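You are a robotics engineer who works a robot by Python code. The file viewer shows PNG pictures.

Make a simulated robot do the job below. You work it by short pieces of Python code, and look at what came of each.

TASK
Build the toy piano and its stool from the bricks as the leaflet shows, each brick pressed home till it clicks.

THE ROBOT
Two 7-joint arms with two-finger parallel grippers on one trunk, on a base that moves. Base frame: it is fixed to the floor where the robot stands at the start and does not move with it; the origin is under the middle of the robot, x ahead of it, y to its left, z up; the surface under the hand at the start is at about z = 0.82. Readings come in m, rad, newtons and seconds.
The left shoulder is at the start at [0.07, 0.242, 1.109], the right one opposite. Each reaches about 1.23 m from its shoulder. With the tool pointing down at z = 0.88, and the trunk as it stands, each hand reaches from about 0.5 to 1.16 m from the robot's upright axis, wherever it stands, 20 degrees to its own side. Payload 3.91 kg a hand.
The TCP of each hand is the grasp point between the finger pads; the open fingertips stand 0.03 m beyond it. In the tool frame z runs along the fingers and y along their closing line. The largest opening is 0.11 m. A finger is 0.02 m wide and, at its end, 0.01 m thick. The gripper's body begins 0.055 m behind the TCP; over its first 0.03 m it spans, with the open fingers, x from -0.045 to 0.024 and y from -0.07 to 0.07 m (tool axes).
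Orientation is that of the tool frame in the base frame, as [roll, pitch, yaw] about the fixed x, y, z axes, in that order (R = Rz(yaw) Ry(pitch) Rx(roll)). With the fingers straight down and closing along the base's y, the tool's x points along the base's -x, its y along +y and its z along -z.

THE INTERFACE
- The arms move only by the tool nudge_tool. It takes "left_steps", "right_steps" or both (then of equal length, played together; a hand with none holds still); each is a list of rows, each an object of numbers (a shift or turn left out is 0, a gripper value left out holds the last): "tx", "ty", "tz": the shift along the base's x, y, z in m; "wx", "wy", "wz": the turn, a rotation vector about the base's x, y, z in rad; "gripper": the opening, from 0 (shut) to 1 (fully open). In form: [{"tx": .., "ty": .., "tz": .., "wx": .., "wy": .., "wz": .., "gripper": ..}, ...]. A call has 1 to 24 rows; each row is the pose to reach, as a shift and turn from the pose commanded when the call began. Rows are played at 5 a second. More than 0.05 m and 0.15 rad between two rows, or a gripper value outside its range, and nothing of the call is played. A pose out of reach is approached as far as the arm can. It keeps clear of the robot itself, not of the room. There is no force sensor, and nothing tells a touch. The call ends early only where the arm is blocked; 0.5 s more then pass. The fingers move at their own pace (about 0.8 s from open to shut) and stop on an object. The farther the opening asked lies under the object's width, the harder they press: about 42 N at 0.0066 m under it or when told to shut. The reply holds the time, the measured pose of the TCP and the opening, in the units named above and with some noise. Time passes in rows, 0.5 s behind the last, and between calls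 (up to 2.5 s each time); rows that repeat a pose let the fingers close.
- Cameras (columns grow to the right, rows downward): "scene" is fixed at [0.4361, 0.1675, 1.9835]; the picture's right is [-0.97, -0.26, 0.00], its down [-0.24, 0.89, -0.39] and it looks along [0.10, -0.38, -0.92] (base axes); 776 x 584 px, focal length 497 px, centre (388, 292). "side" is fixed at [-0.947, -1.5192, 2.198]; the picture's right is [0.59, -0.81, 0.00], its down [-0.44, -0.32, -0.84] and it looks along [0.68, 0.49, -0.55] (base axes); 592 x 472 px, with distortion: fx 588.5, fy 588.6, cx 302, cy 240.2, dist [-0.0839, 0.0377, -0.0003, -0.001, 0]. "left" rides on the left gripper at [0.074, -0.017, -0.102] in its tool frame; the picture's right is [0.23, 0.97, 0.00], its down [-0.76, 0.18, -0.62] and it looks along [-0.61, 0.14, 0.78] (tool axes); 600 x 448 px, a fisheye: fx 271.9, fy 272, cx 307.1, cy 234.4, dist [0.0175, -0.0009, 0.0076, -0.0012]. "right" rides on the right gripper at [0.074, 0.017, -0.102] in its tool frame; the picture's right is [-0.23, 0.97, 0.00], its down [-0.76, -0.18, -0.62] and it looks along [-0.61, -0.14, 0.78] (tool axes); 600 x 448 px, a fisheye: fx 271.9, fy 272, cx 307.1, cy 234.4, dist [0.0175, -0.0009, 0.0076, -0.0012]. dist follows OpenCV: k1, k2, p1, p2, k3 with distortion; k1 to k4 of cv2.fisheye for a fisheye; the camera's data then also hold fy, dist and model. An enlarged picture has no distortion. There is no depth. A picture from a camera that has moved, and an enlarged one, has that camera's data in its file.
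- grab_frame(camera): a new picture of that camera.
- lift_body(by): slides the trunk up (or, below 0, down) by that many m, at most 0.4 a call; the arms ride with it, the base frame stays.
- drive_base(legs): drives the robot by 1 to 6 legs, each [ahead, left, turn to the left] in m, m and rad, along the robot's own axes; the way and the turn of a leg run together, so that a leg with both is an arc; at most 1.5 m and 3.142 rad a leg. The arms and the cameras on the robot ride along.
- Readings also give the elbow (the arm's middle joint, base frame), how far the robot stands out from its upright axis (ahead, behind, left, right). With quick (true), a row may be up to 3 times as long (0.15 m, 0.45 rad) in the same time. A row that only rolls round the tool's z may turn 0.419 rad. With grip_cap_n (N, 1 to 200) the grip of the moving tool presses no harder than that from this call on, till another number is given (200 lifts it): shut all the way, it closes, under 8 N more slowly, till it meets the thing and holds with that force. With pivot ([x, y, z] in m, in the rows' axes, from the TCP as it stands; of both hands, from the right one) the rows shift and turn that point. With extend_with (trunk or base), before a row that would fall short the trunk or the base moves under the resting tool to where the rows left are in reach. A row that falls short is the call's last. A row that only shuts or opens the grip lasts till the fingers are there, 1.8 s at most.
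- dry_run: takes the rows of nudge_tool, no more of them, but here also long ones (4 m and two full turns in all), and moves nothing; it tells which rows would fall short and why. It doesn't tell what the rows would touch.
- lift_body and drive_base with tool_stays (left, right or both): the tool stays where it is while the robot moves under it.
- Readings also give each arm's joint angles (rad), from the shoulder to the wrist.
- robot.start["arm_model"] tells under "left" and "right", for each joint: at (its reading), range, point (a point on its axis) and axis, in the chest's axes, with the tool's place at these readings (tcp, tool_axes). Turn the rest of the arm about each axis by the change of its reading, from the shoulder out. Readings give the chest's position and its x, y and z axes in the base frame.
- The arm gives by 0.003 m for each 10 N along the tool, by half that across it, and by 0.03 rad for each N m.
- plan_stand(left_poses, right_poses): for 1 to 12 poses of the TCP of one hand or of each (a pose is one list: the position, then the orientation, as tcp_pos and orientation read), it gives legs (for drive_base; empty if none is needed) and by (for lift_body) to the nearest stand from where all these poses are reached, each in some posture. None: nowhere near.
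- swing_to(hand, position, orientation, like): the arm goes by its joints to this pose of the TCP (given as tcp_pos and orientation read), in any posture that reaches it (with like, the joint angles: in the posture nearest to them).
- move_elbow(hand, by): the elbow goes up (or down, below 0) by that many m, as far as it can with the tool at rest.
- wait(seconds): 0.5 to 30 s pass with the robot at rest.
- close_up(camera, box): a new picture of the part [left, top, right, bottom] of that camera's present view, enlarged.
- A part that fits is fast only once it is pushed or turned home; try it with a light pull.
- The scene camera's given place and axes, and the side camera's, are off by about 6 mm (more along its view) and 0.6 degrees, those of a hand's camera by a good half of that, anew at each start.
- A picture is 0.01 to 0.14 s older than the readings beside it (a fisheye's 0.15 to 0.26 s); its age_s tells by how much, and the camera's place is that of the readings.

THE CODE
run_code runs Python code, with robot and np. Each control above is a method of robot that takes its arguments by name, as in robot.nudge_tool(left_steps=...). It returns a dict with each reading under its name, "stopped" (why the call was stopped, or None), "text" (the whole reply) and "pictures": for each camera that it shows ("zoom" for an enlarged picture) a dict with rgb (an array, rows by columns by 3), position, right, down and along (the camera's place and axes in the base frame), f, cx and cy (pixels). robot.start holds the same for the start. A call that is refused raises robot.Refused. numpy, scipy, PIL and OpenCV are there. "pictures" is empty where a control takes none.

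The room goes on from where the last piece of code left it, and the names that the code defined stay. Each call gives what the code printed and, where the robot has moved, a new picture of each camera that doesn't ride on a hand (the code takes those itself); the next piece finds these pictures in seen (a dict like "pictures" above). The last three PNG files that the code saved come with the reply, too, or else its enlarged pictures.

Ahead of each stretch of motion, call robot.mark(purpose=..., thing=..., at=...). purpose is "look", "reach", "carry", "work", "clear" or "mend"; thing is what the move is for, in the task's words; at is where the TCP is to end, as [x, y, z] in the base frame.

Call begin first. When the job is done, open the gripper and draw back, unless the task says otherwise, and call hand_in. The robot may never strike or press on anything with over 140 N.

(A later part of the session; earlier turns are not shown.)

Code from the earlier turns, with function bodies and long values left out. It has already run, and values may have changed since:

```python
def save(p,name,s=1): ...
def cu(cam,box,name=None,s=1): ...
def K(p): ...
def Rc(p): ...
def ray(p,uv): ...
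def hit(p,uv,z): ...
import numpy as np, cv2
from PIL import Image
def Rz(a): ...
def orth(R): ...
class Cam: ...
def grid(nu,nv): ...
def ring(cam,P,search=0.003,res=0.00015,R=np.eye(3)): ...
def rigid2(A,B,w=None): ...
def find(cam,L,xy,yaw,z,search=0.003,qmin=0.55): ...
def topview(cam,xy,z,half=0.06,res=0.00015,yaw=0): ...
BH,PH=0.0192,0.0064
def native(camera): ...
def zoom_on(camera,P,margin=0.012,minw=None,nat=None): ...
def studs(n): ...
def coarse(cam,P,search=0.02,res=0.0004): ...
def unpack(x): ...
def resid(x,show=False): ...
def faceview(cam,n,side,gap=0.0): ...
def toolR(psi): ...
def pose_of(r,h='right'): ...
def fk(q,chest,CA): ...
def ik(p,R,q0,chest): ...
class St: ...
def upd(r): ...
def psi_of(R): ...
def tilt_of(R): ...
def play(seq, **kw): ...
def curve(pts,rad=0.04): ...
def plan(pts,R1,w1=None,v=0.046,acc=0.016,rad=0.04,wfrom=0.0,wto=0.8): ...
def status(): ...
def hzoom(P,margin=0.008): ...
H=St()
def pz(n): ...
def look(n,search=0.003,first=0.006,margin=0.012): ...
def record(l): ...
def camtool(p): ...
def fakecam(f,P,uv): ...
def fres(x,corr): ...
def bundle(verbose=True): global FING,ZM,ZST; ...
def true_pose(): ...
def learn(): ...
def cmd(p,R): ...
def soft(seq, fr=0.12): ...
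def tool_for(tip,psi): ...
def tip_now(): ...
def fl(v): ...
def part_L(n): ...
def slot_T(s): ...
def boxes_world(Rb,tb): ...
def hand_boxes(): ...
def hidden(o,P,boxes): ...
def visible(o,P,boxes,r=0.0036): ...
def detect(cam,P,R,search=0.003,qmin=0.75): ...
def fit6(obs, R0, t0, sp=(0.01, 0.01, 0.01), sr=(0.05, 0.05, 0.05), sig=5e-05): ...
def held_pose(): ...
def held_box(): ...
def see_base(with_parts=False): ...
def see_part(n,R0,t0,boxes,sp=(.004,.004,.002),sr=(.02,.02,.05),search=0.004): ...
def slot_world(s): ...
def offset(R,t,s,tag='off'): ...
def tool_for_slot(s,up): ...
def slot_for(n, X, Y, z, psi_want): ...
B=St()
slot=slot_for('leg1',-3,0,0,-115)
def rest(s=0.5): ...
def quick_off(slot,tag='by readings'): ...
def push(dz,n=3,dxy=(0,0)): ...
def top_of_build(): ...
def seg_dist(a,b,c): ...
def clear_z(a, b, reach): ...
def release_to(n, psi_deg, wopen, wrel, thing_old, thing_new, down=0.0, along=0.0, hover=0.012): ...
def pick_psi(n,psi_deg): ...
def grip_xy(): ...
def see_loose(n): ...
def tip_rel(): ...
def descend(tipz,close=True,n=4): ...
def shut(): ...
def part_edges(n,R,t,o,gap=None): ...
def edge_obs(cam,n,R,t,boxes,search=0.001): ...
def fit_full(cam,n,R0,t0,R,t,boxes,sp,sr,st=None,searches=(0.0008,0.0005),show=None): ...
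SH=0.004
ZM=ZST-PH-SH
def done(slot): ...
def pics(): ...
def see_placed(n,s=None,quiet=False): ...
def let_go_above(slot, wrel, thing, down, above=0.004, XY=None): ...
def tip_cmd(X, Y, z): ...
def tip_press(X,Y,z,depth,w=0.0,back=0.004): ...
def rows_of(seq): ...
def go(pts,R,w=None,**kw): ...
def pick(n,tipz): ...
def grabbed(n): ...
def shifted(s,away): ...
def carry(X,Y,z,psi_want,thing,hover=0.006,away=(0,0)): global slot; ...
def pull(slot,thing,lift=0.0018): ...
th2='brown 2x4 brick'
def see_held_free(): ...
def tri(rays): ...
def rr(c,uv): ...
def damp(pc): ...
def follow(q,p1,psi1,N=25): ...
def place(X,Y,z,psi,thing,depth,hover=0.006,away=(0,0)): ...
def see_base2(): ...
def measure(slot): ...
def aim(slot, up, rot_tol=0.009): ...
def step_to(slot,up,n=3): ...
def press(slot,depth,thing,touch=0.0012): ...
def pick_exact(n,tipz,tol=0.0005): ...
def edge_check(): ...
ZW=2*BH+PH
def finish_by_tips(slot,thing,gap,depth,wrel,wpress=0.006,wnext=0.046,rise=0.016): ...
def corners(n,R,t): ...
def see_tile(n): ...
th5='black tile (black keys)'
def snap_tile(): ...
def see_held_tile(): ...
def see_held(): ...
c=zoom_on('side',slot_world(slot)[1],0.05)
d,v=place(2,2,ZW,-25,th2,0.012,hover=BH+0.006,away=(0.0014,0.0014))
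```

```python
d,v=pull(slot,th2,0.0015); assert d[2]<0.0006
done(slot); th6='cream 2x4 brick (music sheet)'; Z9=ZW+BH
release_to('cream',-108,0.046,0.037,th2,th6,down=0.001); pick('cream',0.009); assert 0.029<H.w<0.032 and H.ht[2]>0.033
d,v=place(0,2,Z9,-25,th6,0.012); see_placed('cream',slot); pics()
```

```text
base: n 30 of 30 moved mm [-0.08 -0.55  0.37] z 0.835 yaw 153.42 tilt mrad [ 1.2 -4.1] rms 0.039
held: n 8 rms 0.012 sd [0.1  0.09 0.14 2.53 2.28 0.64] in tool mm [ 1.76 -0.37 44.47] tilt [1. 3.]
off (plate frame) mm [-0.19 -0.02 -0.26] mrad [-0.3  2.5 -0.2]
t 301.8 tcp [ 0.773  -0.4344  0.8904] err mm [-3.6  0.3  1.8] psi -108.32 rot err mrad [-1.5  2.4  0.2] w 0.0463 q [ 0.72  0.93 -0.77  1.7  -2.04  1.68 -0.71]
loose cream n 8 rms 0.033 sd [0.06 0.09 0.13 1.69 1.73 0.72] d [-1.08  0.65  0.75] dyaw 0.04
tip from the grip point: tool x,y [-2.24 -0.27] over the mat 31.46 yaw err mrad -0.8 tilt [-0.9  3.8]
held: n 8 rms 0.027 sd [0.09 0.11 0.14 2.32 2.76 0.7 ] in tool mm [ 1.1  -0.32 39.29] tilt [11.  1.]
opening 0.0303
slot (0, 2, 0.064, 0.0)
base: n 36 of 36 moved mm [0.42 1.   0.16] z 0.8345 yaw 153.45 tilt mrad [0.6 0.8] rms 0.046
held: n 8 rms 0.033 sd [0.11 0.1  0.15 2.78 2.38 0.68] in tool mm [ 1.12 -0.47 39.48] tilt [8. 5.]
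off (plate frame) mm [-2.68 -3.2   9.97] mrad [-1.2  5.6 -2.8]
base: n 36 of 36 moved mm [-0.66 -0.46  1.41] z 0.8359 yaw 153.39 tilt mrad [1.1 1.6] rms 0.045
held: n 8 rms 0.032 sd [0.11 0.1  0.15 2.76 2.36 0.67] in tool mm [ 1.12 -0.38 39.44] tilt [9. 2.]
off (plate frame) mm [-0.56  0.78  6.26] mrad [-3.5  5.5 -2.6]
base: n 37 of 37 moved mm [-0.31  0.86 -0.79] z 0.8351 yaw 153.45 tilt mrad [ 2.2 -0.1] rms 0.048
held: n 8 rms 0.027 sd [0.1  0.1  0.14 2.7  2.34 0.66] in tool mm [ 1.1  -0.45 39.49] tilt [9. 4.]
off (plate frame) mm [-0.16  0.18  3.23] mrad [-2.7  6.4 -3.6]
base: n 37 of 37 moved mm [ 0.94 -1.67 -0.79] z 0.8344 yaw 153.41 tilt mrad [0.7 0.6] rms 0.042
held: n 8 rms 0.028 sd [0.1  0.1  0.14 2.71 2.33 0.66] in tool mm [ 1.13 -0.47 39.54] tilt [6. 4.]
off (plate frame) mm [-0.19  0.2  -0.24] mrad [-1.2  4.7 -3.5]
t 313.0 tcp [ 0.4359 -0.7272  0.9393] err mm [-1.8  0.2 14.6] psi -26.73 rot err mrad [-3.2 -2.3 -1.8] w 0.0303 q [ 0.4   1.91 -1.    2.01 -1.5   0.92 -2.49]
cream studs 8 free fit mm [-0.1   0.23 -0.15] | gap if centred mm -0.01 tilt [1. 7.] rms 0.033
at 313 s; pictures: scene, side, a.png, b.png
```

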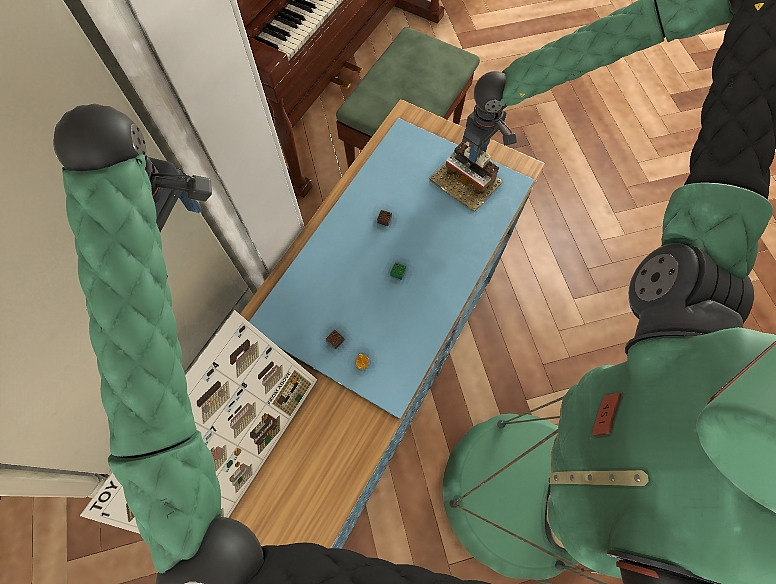

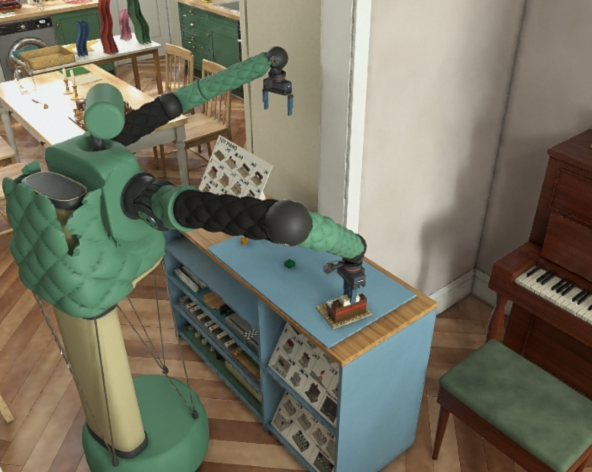

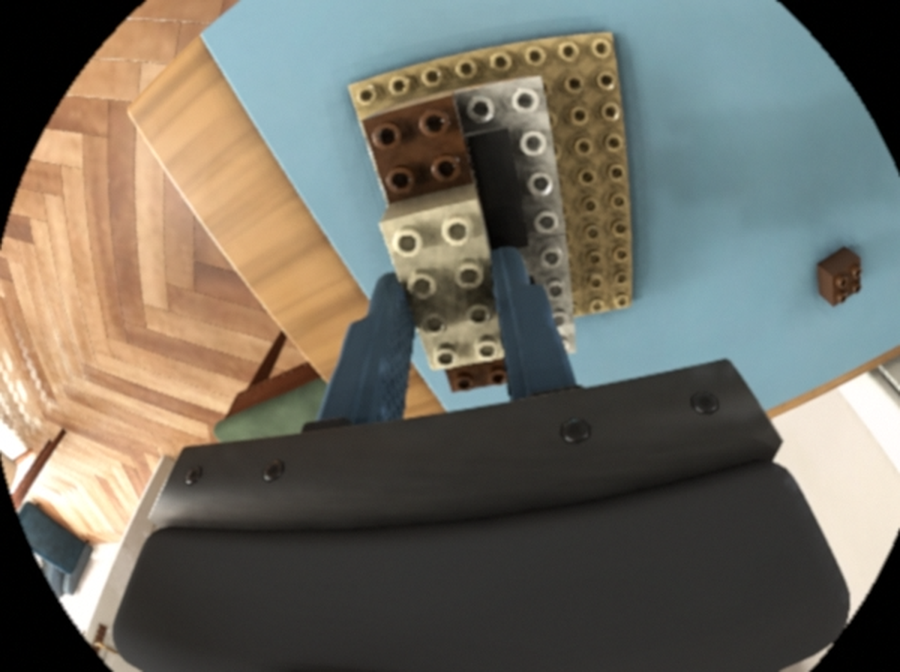

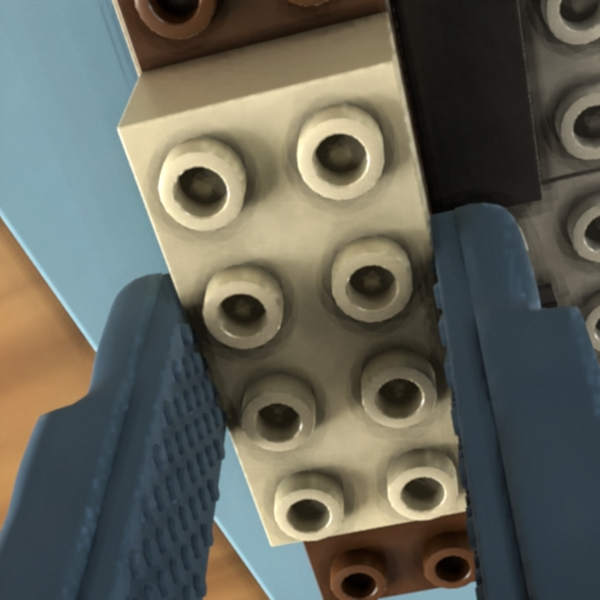

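```python
d,v=pull(slot,th6,0.0015); assert d[2]<0.0006
done(slot); th7='brown 2x2 brick'
release_to('s1',-4,0.046,0.038,th6,th7,down=0.0012); pick('s1',0.009); assert 0.029<H.w<0.032 and H.ht[2]>0.033
d,v=place(-3,2,Z9,-25,th7,0.008,hover=BH+0.006,away=(-0.0014,0)); see_placed('s1',slot); see_placed('cream'); pics()
```

```text
base: n 37 of 37 moved mm [-2.52  1.22  1.88] z 0.8362 yaw 153.51 tilt mrad [ 2.7 -1.8] rms 0.043
held: n 8 rms 0.033 sd [0.11 0.1  0.15 2.77 2.35 0.68] in tool mm [ 1.12 -0.4  39.43] tilt [7. 4.]
off (plate frame) mm [-0.2   0.1  -0.09] mrad [-1.   5.6 -3.1]
t 319.0 tcp [ 0.6353 -0.5181  0.8919] err mm [-2.2  0.6  1.7] psi -3.64 rot err mrad [-1.5 -1.7  0.8] w 0.0464 q [ 0.51  1.26 -0.72  1.94 -1.9   1.49 -2.51]
loose s1 n 4 rms 0.003 sd [0.12 0.06 0.21 1.88 1.88 1.46] d [-0.53  0.39  0.98] dyaw 0.01
tip from the grip point: tool x,y [-0.98 -0.88] over the mat 33.6 yaw err mrad 2.6 tilt [ 1.4 -0.2]
held: n 4 rms 0.013 sd [0.14 0.07 0.19 2.53 2.54 1.62] in tool mm [ 0.04 -0.23 38.94] tilt [ 3. -4.]
opening 0.03
slot (-3, 2, 0.064, 0.0)
base: n 33 of 33 moved mm [ 1.39 -1.62  0.32] z 0.8347 yaw 153.59 tilt mrad [-0.9 -0.6] rms 0.065
held: n 4 rms 0.017 sd [0.12 0.11 0.19 2.57 2.53 1.61] in tool mm [-2.000e-02 -3.100e-01  3.911e+01] tilt [ 3. -1.]
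off (plate frame) mm [-2.03  0.23 29.87] mrad [ 4.8 -3.9 -5.9]
base: n 33 of 34 moved mm [0.25 1.13 0.36] z 0.835 yaw 153.66 tilt mrad [ 1.1 -0.4] rms 0.06
held: n 4 rms 0.016 sd [0.12 0.11 0.19 2.57 2.53 1.61] in tool mm [ 0.04 -0.28 38.95] tilt [ 3. -1.]
off (plate frame) mm [-0.13 -0.42  7.22] mrad [ 4.7 -2.5 -6. ]
base: n 33 of 34 moved mm [-0.92 -0.35 -0.28] z 0.8348 yaw 153.44 tilt mrad [1.3 0.3] rms 0.061
held: n 4 rms 0.016 sd [0.12 0.11 0.19 2.56 2.53 1.6 ] in tool mm [ 0.   -0.3  39.07] tilt [ 3. -2.]
off (plate frame) mm [-0.07  0.05  3.08] mrad [ 5.2 -5.3 -3.6]
base: n 31 of 32 moved mm [ 0.86  0.53 -0.57] z 0.8342 yaw 153.41 tilt mrad [ 0.5 -0.4] rms 0.059
held: n 4 rms 0.016 sd [0.12 0.11 0.19 2.56 2.53 1.61] in tool mm [ 0.04 -0.29 38.94] tilt [ 3. -1.]
off (plate frame) mm [-0.06  0.03  0.16] mrad [ 2.5 -1.2 -3.1]
t 328.7 tcp [ 0.4772 -0.7462  0.9391] err mm [-2.2  2.4 12. ] psi -26.56 rot err mrad [-2.1  0.6  3.3] w 0.03 q [ 0.38  1.83 -0.92  1.91 -1.5   1.   -2.52]
s1 studs 4 free fit mm [-0.22  0.09 -0.07] | gap if centred mm 0.18 tilt [-2. -1.] rms 0.021
cream studs 8 free fit mm [-0.13  0.1   0.09] | gap if centred mm 0.23 tilt [-0. -1.] rms 0.036
at 329 s; pictures: scene, side, a.png, b.png
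```

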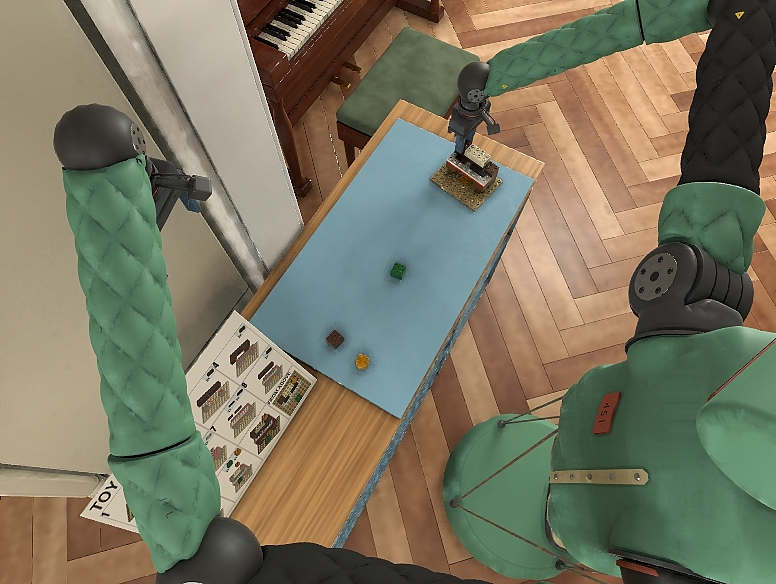

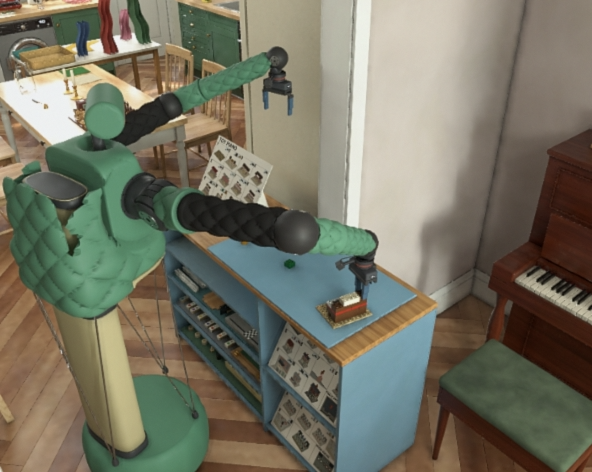

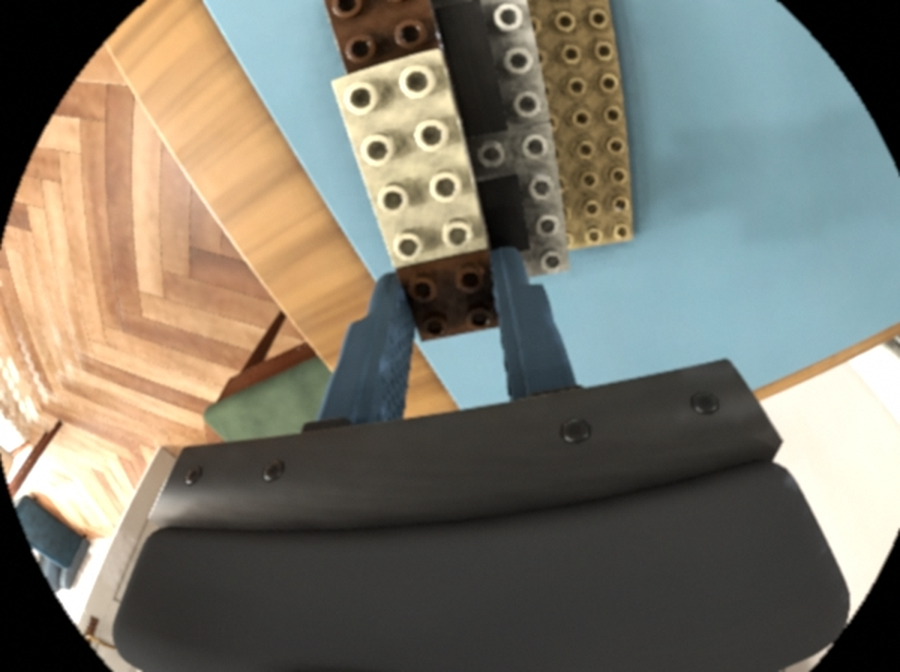

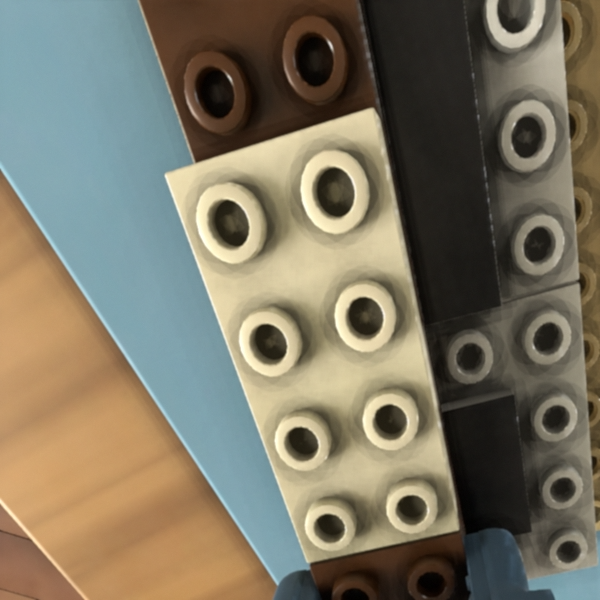

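```python
d,v=pull(slot,th7,0.0015); assert d[2]<0.0006
done(slot)
release_to('s2',-27,0.046,0.038,th7,th7,down=0.0012); pick('s2',0.009); print(H.r['right_elbow']); assert 0.029<H.w<0.032 and H.ht[2]>0.033
d,v=place(3,2,Z9,-25,th7,0.008,hover=BH+0.006,away=(0.0014,0)); see_placed('s2',slot); see_placed('cream'); pics()
```

```text
base: n 33 of 34 moved mm [-0.75 -1.48  1.57] z 0.8358 yaw 153.33 tilt mrad [-2.7 10.2] rms 0.061
held: n 4 rms 0.015 sd [0.12 0.11 0.19 2.56 2.53 1.61] in tool mm [-0.   -0.3  39.08] tilt [ 3. -2.]
off (plate frame) mm [-0.07  0.01  0.18] mrad [-4.3 -8.4 -1.4]
t 336.8 tcp [ 0.6574 -0.1588  0.8925] err mm [-4.4 -0.5  1. ] psi -27.08 rot err mrad [ 0.6 -0.1 -3.7] w 0.0462 q [ 0.86  0.75 -1.11  2.03 -2.06  1.73 -1.55]
loose s2 n 4 rms 0.002 sd [0.1  0.09 0.21 1.88 1.88 1.46] d [-1.9  -0.45 -0.31] dyaw 0.05
tip from the grip point: tool x,y [ 1.14 -0.13] over the mat 35.09 yaw err mrad -7.3 tilt [ 1.7 -1.4]
held: n 4 rms 0.007 sd [0.12 0.11 0.19 2.54 2.53 1.58] in tool mm [ 1.98 -0.43 39.83] tilt [-2. -0.]
opening 0.0305
[0.3951, -0.5862, 1.0225]
slot (3, 2, 0.064, 0.0)
base: n 31 of 31 moved mm [0.02 0.61 0.17] z 0.8345 yaw 153.28 tilt mrad [ 2.1 -0.7] rms 0.043
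held: n 4 rms 0.007 sd [0.12 0.11 0.18 2.54 2.53 1.58] in tool mm [ 1.96 -0.41 39.99] tilt [-2. -1.]
off (plate frame) mm [ 0.6  -0.74 28.28] mrad [-1.   2.1  2. ]
base: n 30 of 30 moved mm [-0.05  0.57  0.22] z 0.8347 yaw 153.35 tilt mrad [0.9 0.3] rms 0.038
held: n 4 rms 0.008 sd [0.12 0.11 0.18 2.54 2.53 1.58] in tool mm [ 1.97 -0.4  39.96] tilt [-1. -1.]
off (plate frame) mm [1.36 0.21 7.01] mrad [-1.2  1.5  1.7]
base: n 31 of 31 moved mm [-1.57  0.18 -0.21] z 0.8345 yaw 153.36 tilt mrad [ 3.  -0.1] rms 0.051
held: n 4 rms 0.008 sd [0.12 0.11 0.18 2.54 2.53 1.58] in tool mm [ 1.96 -0.41 39.97] tilt [-1. -1.]
off (plate frame) mm [-0.32  0.04  2.56] mrad [0.1 4.2 1.5]
base: n 32 of 32 moved mm [ 1.7  -0.39  0.36] z 0.8349 yaw 153.3 tilt mrad [-1.3  0.1] rms 0.039
held: n 4 rms 0.007 sd [0.12 0.11 0.18 2.54 2.53 1.59] in tool mm [ 1.97 -0.39 39.94] tilt [-1. -1.]
off (plate frame) mm [-0.28  0.02 -0.49] mrad [0.1 3.8 0.8]
t 347.5 tcp [ 0.3919 -0.7056  0.9386] err mm [-2.5  0.5 10.2] psi -26.73 rot err mrad [ 0.4 -0.7 -2.2] w 0.0305 q [ 0.6   1.95 -1.21  2.11 -1.58  0.92 -2.44]
s2 studs 4 free fit mm [-0.17 -0.03 -0.33] | gap if centred mm -0.17 tilt [-1. -2.] rms 0.016
cream studs 4 free fit mm [0.2  0.01 0.11] | gap if centred mm -0.03 tilt [1. 1.] rms 0.012
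at 348 s; pictures: scene, side, a.png, b.png
```

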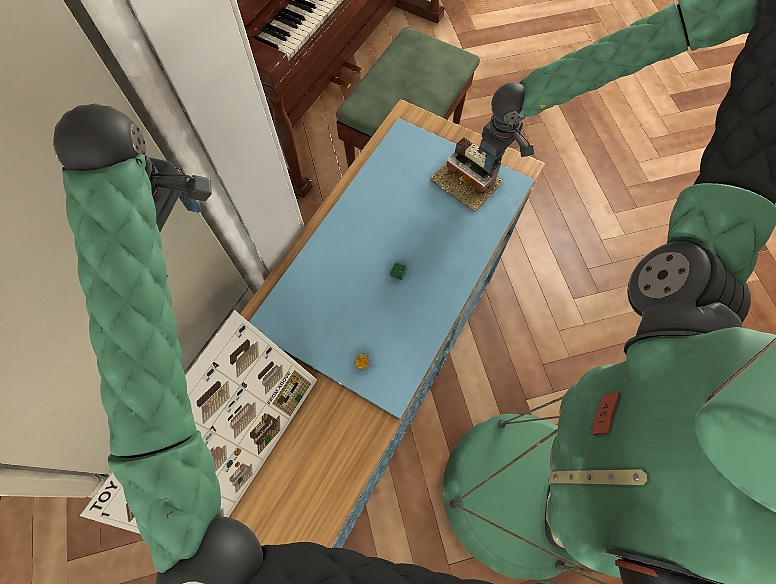

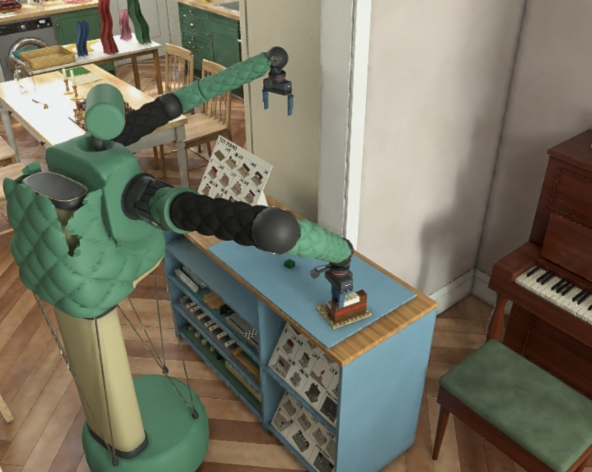

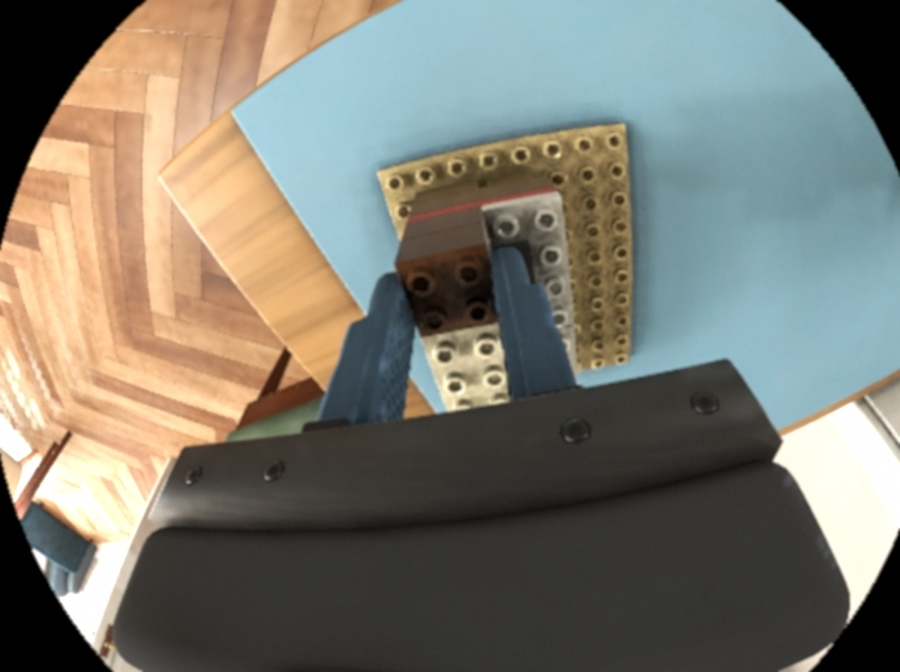

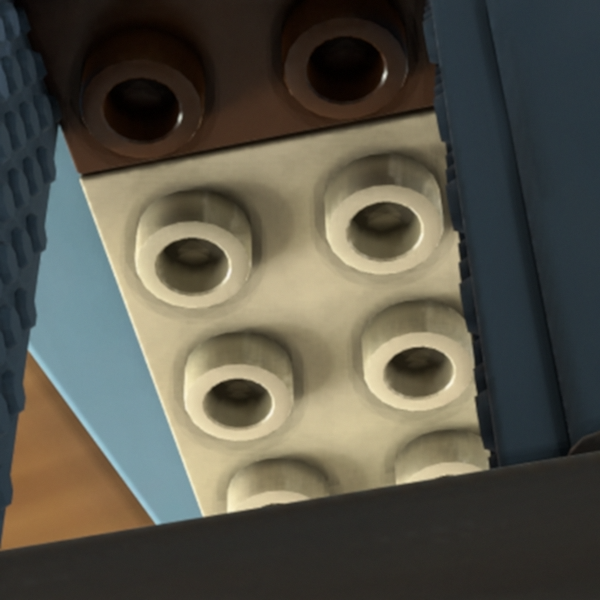

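```python
d,v=pull(slot,th7,0.0015); assert d[2]<0.0006
done(slot); th8='green 2x2 brick (stool)'
release_to('green',-99,0.046,0.038,th7,th8,down=0.0012); pick('green',0.0095); assert 0.029<H.w<0.032 and H.ht[2]>0.0355
clear_z0=clear_z
clear_z=lambda a,b,r: ZM+PH+SH+0.008
d,v=place(0,-3,0,-116,th8,0.008); see_placed('green',slot); pics()
```

```text
base: n 32 of 32 moved mm [-0.41 -0.67  0.04] z 0.8349 yaw 153.42 tilt mrad [ 5.3 -3.5] rms 0.045
held: n 4 rms 0.008 sd [0.12 0.11 0.18 2.54 2.53 1.58] in tool mm [ 1.98 -0.4  39.92] tilt [-1. -1.]
off (plate frame) mm [-0.33  0.02 -0.46] mrad [-0.4  6.   0.6]
t 353.5 tcp [ 0.5582 -0.3778  0.8937] err mm [-2.6 -0.6  2.8] psi -98.7 rot err mrad [-3.8  2.9  0.8] w 0.0462 q [ 0.66  1.23 -0.99  2.21 -1.97  1.5  -0.51]
loose green n 4 rms 0.008 sd [0.07 0.11 0.21 1.88 1.88 1.48] d [-0.65  0.76  0.7 ] dyaw 0.08
tip from the grip point: tool x,y [-2.42 -0.02] over the mat 34.2 yaw err mrad -0.4 tilt [-4.7  2.9]
held: n 4 rms 0.018 sd [0.08 0.14 0.19 2.57 2.56 1.67] in tool mm [-0.1  -0.39 39.57] tilt [11.  0.]
opening 0.03
slot (0, -3, 0, 0.0)
base: n 17 of 17 moved mm [-0.06  0.29 -1.13] z 0.8332 yaw 153.38 tilt mrad [-0.3  2.2] rms 0.031
held: n 4 rms 0.011 sd [0.11 0.12 0.18 2.54 2.54 1.61] in tool mm [ 0.07 -0.25 39.29] tilt [10. -1.]
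off (plate frame) mm [-0.02  3.1  12.83] mrad [4.6 4.1 0.2]
base: n 16 of 16 moved mm [1.36 1.45 0.24] z 0.8335 yaw 153.41 tilt mrad [-0.5  0.8] rms 0.043
held: n 4 rms 0.004 sd [0.11 0.12 0.18 2.52 2.53 1.57] in tool mm [ 0.08 -0.31 39.42] tilt [ 8. -0.]
off (plate frame) mm [-0.94 -0.85  6.5 ] mrad [ 3.9  3.2 -0.7]
base: n 17 of 17 moved mm [-0.22 -1.11  2.24] z 0.8357 yaw 153.31 tilt mrad [-1.9  0.4] rms 0.032
held: n 4 rms 0.010 sd [0.11 0.12 0.18 2.53 2.53 1.6 ] in tool mm [ 0.12 -0.32 39.44] tilt [7. 0.]
off (plate frame) mm [-0.03  0.04  2.86] mrad [ 4.1  6.  -0.3]
base: n 14 of 14 moved mm [-0.46  1.5  -1.59] z 0.8341 yaw 153.41 tilt mrad [ 0.7 -0.8] rms 0.028
held: n 4 rms 0.007 sd [0.11 0.12 0.18 2.53 2.53 1.58] in tool mm [ 1.000e-02 -3.800e-01  3.969e+01] tilt [7. 0.]
off (plate frame) mm [ 0.02  0.15 -0.27] mrad [2.  3.5 0.3]
t 362.2 tcp [ 0.4698 -0.6543  0.8747] err mm [-2.3 -0.2 12. ] psi -116.29 rot err mrad [-5.3  2.8 -1.4] w 0.03 q [ 0.53  1.72 -1.1   2.04 -1.73  1.   -0.71]
green studs 4 free fit mm [ 0.05  0.03 -0.11] | gap if centred mm -0.08 tilt [3. 1.] rms 0.004
at 362 s; pictures: scene, side, a.png, b.png
```

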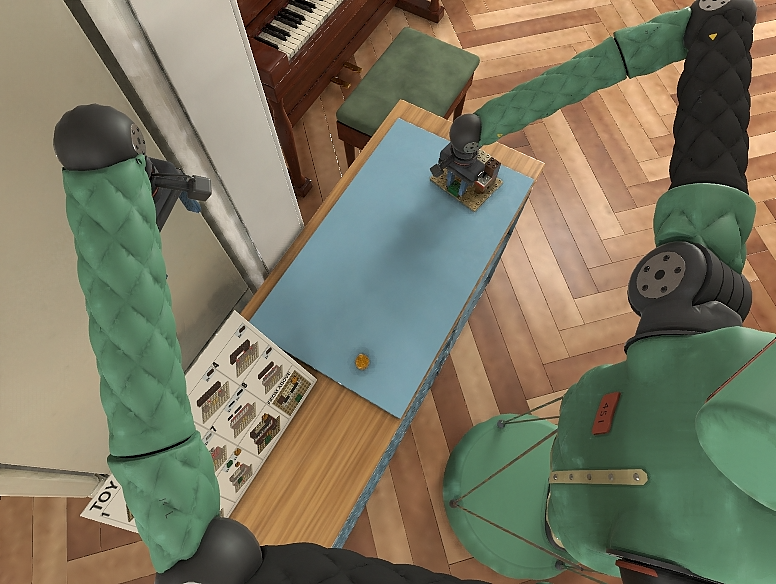

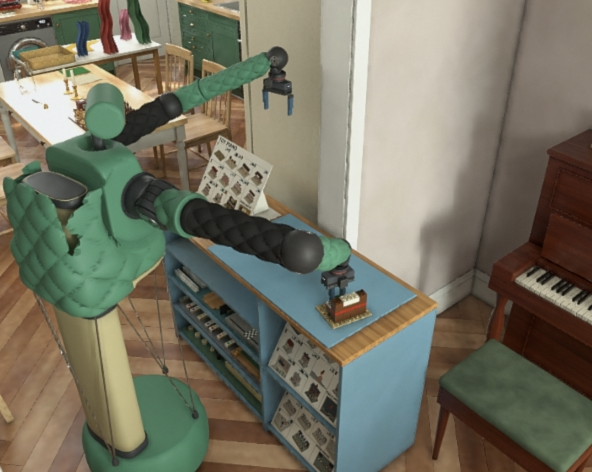

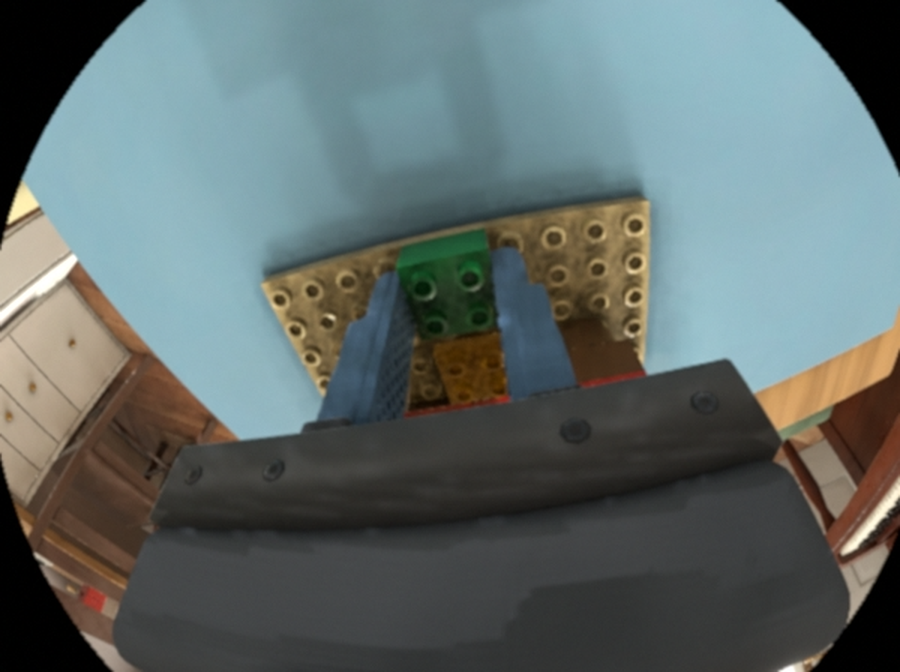

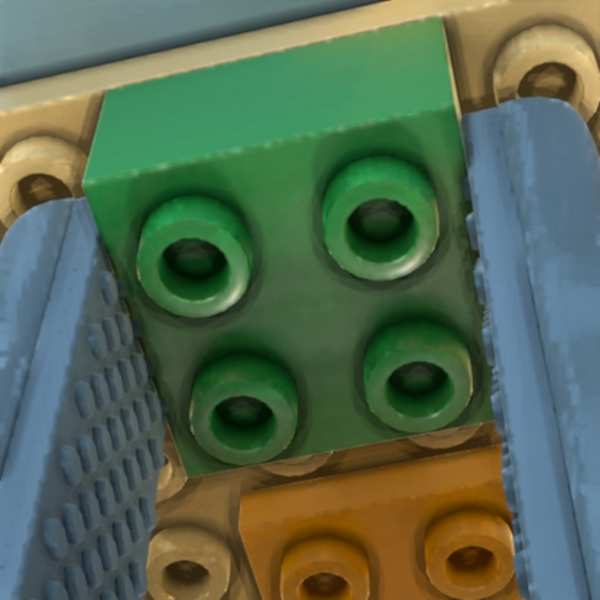

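```python
d,v=pull(slot,th8,0.0008); assert d[2]<0.0005 and np.abs(v).max()<0.02
done(slot); th9='round orange brick (on top of the piano)'
clear_z=lambda a,b,r: ZM+PH+BH+SH
release_to('oround',-107,0.046,0.040,th8,th9,down=0.0006); clear_z=clear_z0; print(H.r['right_elbow'])
pick('oround',0.0095); assert 0.028<H.w<0.032 and H.ht[2]>0.0352
d,v=place(3,2,Z9+BH,-116,th9,0.008); see_placed('oround',slot); pics()
```

```text
base: n 16 of 16 moved mm [ 0.13 -0.24 -0.12] z 0.834 yaw 153.4 tilt mrad [-0.2 -2.5] rms 0.038
held: n 4 rms 0.007 sd [0.11 0.12 0.18 2.53 2.53 1.58] in tool mm [ 0.05 -0.34 39.55] tilt [7. 0.]
off (plate frame) mm [-0.04  0.12 -0.11] mrad [3.9 3.2 0.2]
t 368.8 tcp [ 0.5792 -0.1233  0.8945] err mm [-3.5 -0.1  3.4] psi -107.06 rot err mrad [ 1.8  0.4 -0.5] w 0.0458 q [ 0.79  0.73 -1.11  2.18 -2.11  1.78 -0.02]
[0.3863, -0.5769, 1.0046]
loose oround n 4 rms 0.004 sd [0.08 0.11 0.21 1.88 1.88 1.46] d [-0.98  0.56  0.13] dyaw 0.24
tip from the grip point: tool x,y [0.14 0.03] over the mat 35.64 yaw err mrad -4.6 tilt [ 4.6 -3.2]
held: n 4 rms 0.006 sd [0.09 0.13 0.19 2.52 2.53 1.57] in tool mm [ 1.03 -0.54 39.89] tilt [-0. -1.]
opening 0.0298
slot (3, 2, 0.0832, 0.0)
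base: n 51 of 51 moved mm [ 0.66 -0.36  0.34] z 0.8347 yaw 153.3 tilt mrad [ 3.2 -0.2] rms 0.079
held: n 4 rms 0.026 sd [0.11 0.12 0.19 2.63 2.58 1.79] in tool mm [ 1.1  -0.3  39.51] tilt [ 3. -2.]
off (plate frame) mm [-0.1   0.85  9.73] mrad [ 3.3  4.9 -2.2]
base: n 48 of 49 moved mm [ 0.37 -0.45  0.74] z 0.8354 yaw 153.21 tilt mrad [ 2.5 -0. ] rms 0.078
held: n 4 rms 0.025 sd [0.11 0.12 0.19 2.63 2.57 1.8 ] in tool mm [ 1.11 -0.19 39.49] tilt [ 3. -3.]
off (plate frame) mm [-0.22 -0.08  2.74] mrad [ 4.4  4.3 -0.4]
base: n 50 of 50 moved mm [ 0.2   0.3  -0.25] z 0.8352 yaw 153.18 tilt mrad [ 1.2 -1.6] rms 0.078
held: n 4 rms 0.027 sd [0.11 0.12 0.19 2.64 2.58 1.82] in tool mm [ 1.11 -0.45 39.46] tilt [ 3. -2.]
off (plate frame) mm [-0.21 -0.05  0.03] mrad [4.3 3.7 0.6]
t 378.2 tcp [ 0.3911 -0.7039  0.9583] err mm [-3.9  1.  11.6] psi -116.69 rot err mrad [-0.6  3.5 -0.7] w 0.0295 q [ 0.64  1.96 -1.2   2.12 -1.56  0.96 -0.88]
oround studs 4 free fit mm [-0.17  0.01  0.03] | gap if centred mm 0.05 tilt [-5. -7.] rms 0.03
at 378 s; pictures: scene, side, a.png, b.png
```

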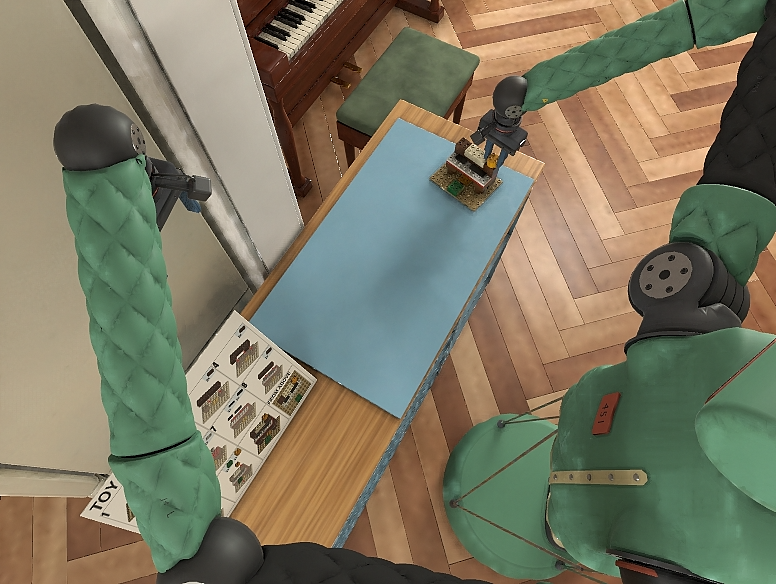

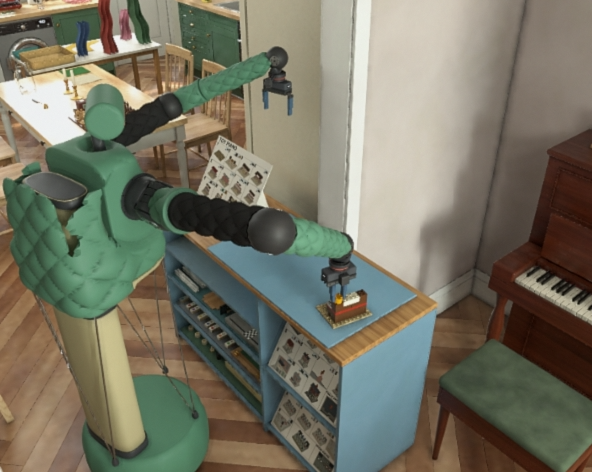

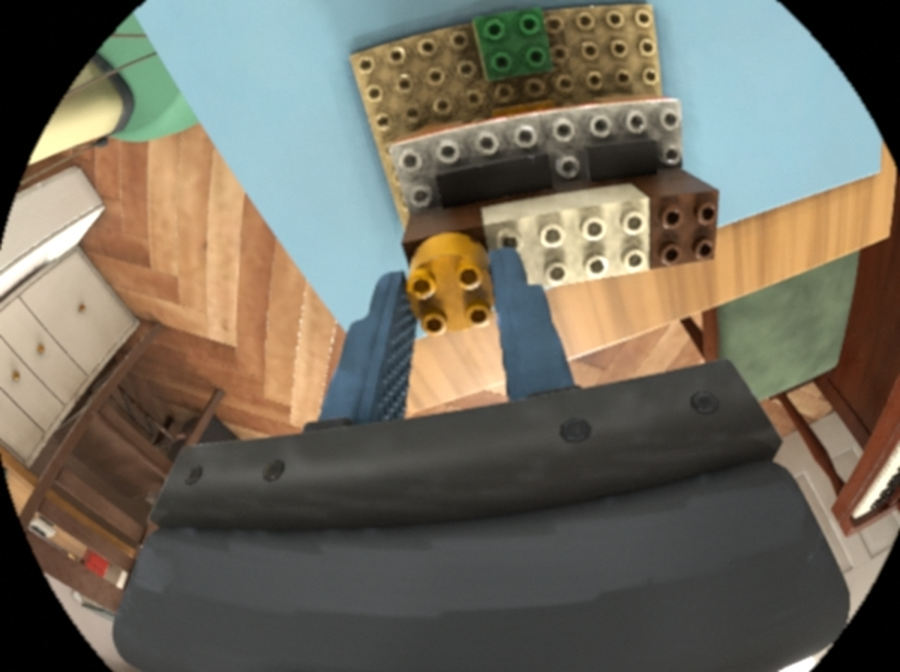

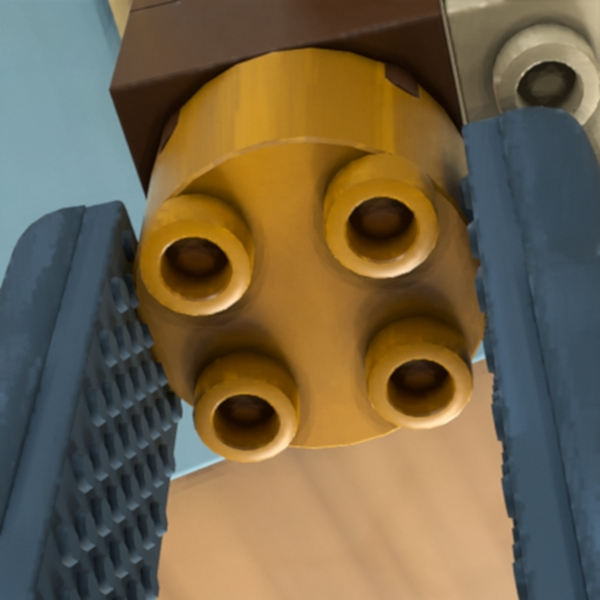

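```python
d,v=pull(slot,th9,0.0008); assert d[2]<0.0005 and np.abs(v).max()<0.02
done(slot)
robot.mark(purpose='clear',thing=th9,at=fl(true_pose()[0]+[0,0,0.045]))
cp=H.cp+[0,0,-0.0005]; play([(cp,H.cR,0.042)]+[(cp+[0,0,z],H.cR,w) for z,w in((.008,.042),(.022,.042),(.038,.11),(.045,.11))]); H.held=None; rest(); rest()
see_base(True)
for n in('green','w1','w2','t2','t3','cream','s1','s2','oround'):
    try: see_placed(n)
    except Exception as e: print(n,e)
cam=hzoom(B.t+np.array([[x,y,z] for x in(-.066,.066) for y,z in((-.02,.05),(.05,.09))])@B.R.T,0.004); save(cam.p,'a.png',2)
native('side'); c=zoom_on('side',B.t+[0,0,.045],0.05); save(c.p,'b.png',2)
native('scene'); c=zoom_on('scene',B.t+[0,0,.045],0.05); save(c.p,'c.png',1.5)
```

```text
base: n 49 of 49 moved mm [-0.25  0.13  0.  ] z 0.8352 yaw 153.1 tilt mrad [ 1.4 -1.4] rms 0.077
held: n 4 rms 0.028 sd [0.11 0.12 0.19 2.65 2.58 1.85] in tool mm [ 1.17 -0.39 39.29] tilt [ 3. -2.]
off (plate frame) mm [-0.26 -0.11  0.29] mrad [4.  3.3 0.6]
base: n 56 of 57 moved mm [0.21 0.   0.24] z 0.8346 yaw 153.08 tilt mrad [ 1.5 -1.5] rms 0.079
green studs 4 free fit mm [0.14 0.02 0.03] | gap if centred mm -0.04 tilt [6. 2.] rms 0.013
w1 studs 5 free fit mm [ 0.03 -0.09 -1.48] | gap if centred mm -1.44 tilt [  1. -11.] rms 0.016
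w2 studs 5 free fit mm [ 0.32 -0.22  0.94] | gap if centred mm 0.19 tilt [15. -7.] rms 0.027
edges {0: (20, 0.07), 1: (10, 0.0), 2: (19, 0.26), 3: (10, -0.01)} sd [0.1  0.14 0.4  8.03 7.16 3.09]
t2 placed (plate frame) mm [ 0.23 -0.08  0.61] mrad [ 9.4  3.3 -2.1]
edges {0: (31, 0.03), 1: (10, -0.01), 2: (28, 0.25), 3: (10, -0.02)} sd [0.06 0.08 0.28 8.99 9.08 2.73]
t3 placed (plate frame) mm [-0.01 -0.04 -0.26] mrad [ 5.2  4.8 -6.6]
cream studs 8 free fit mm [0.06 0.06 0.18] | gap if centred mm 0.19 tilt [ 3. -3.] rms 0.02
s1 studs 4 free fit mm [0.07 0.02 0.38] | gap if centred mm 0.32 tilt [-1. -0.] rms 0.014
s2 hidden
oround studs 4 free fit mm [ 0.   -0.13 -0.03] | gap if centred mm -0.14 tilt [ 1. -5.] rms 0.004
at 382 s; pictures: scene, side, a.png, b.png, c.png
```

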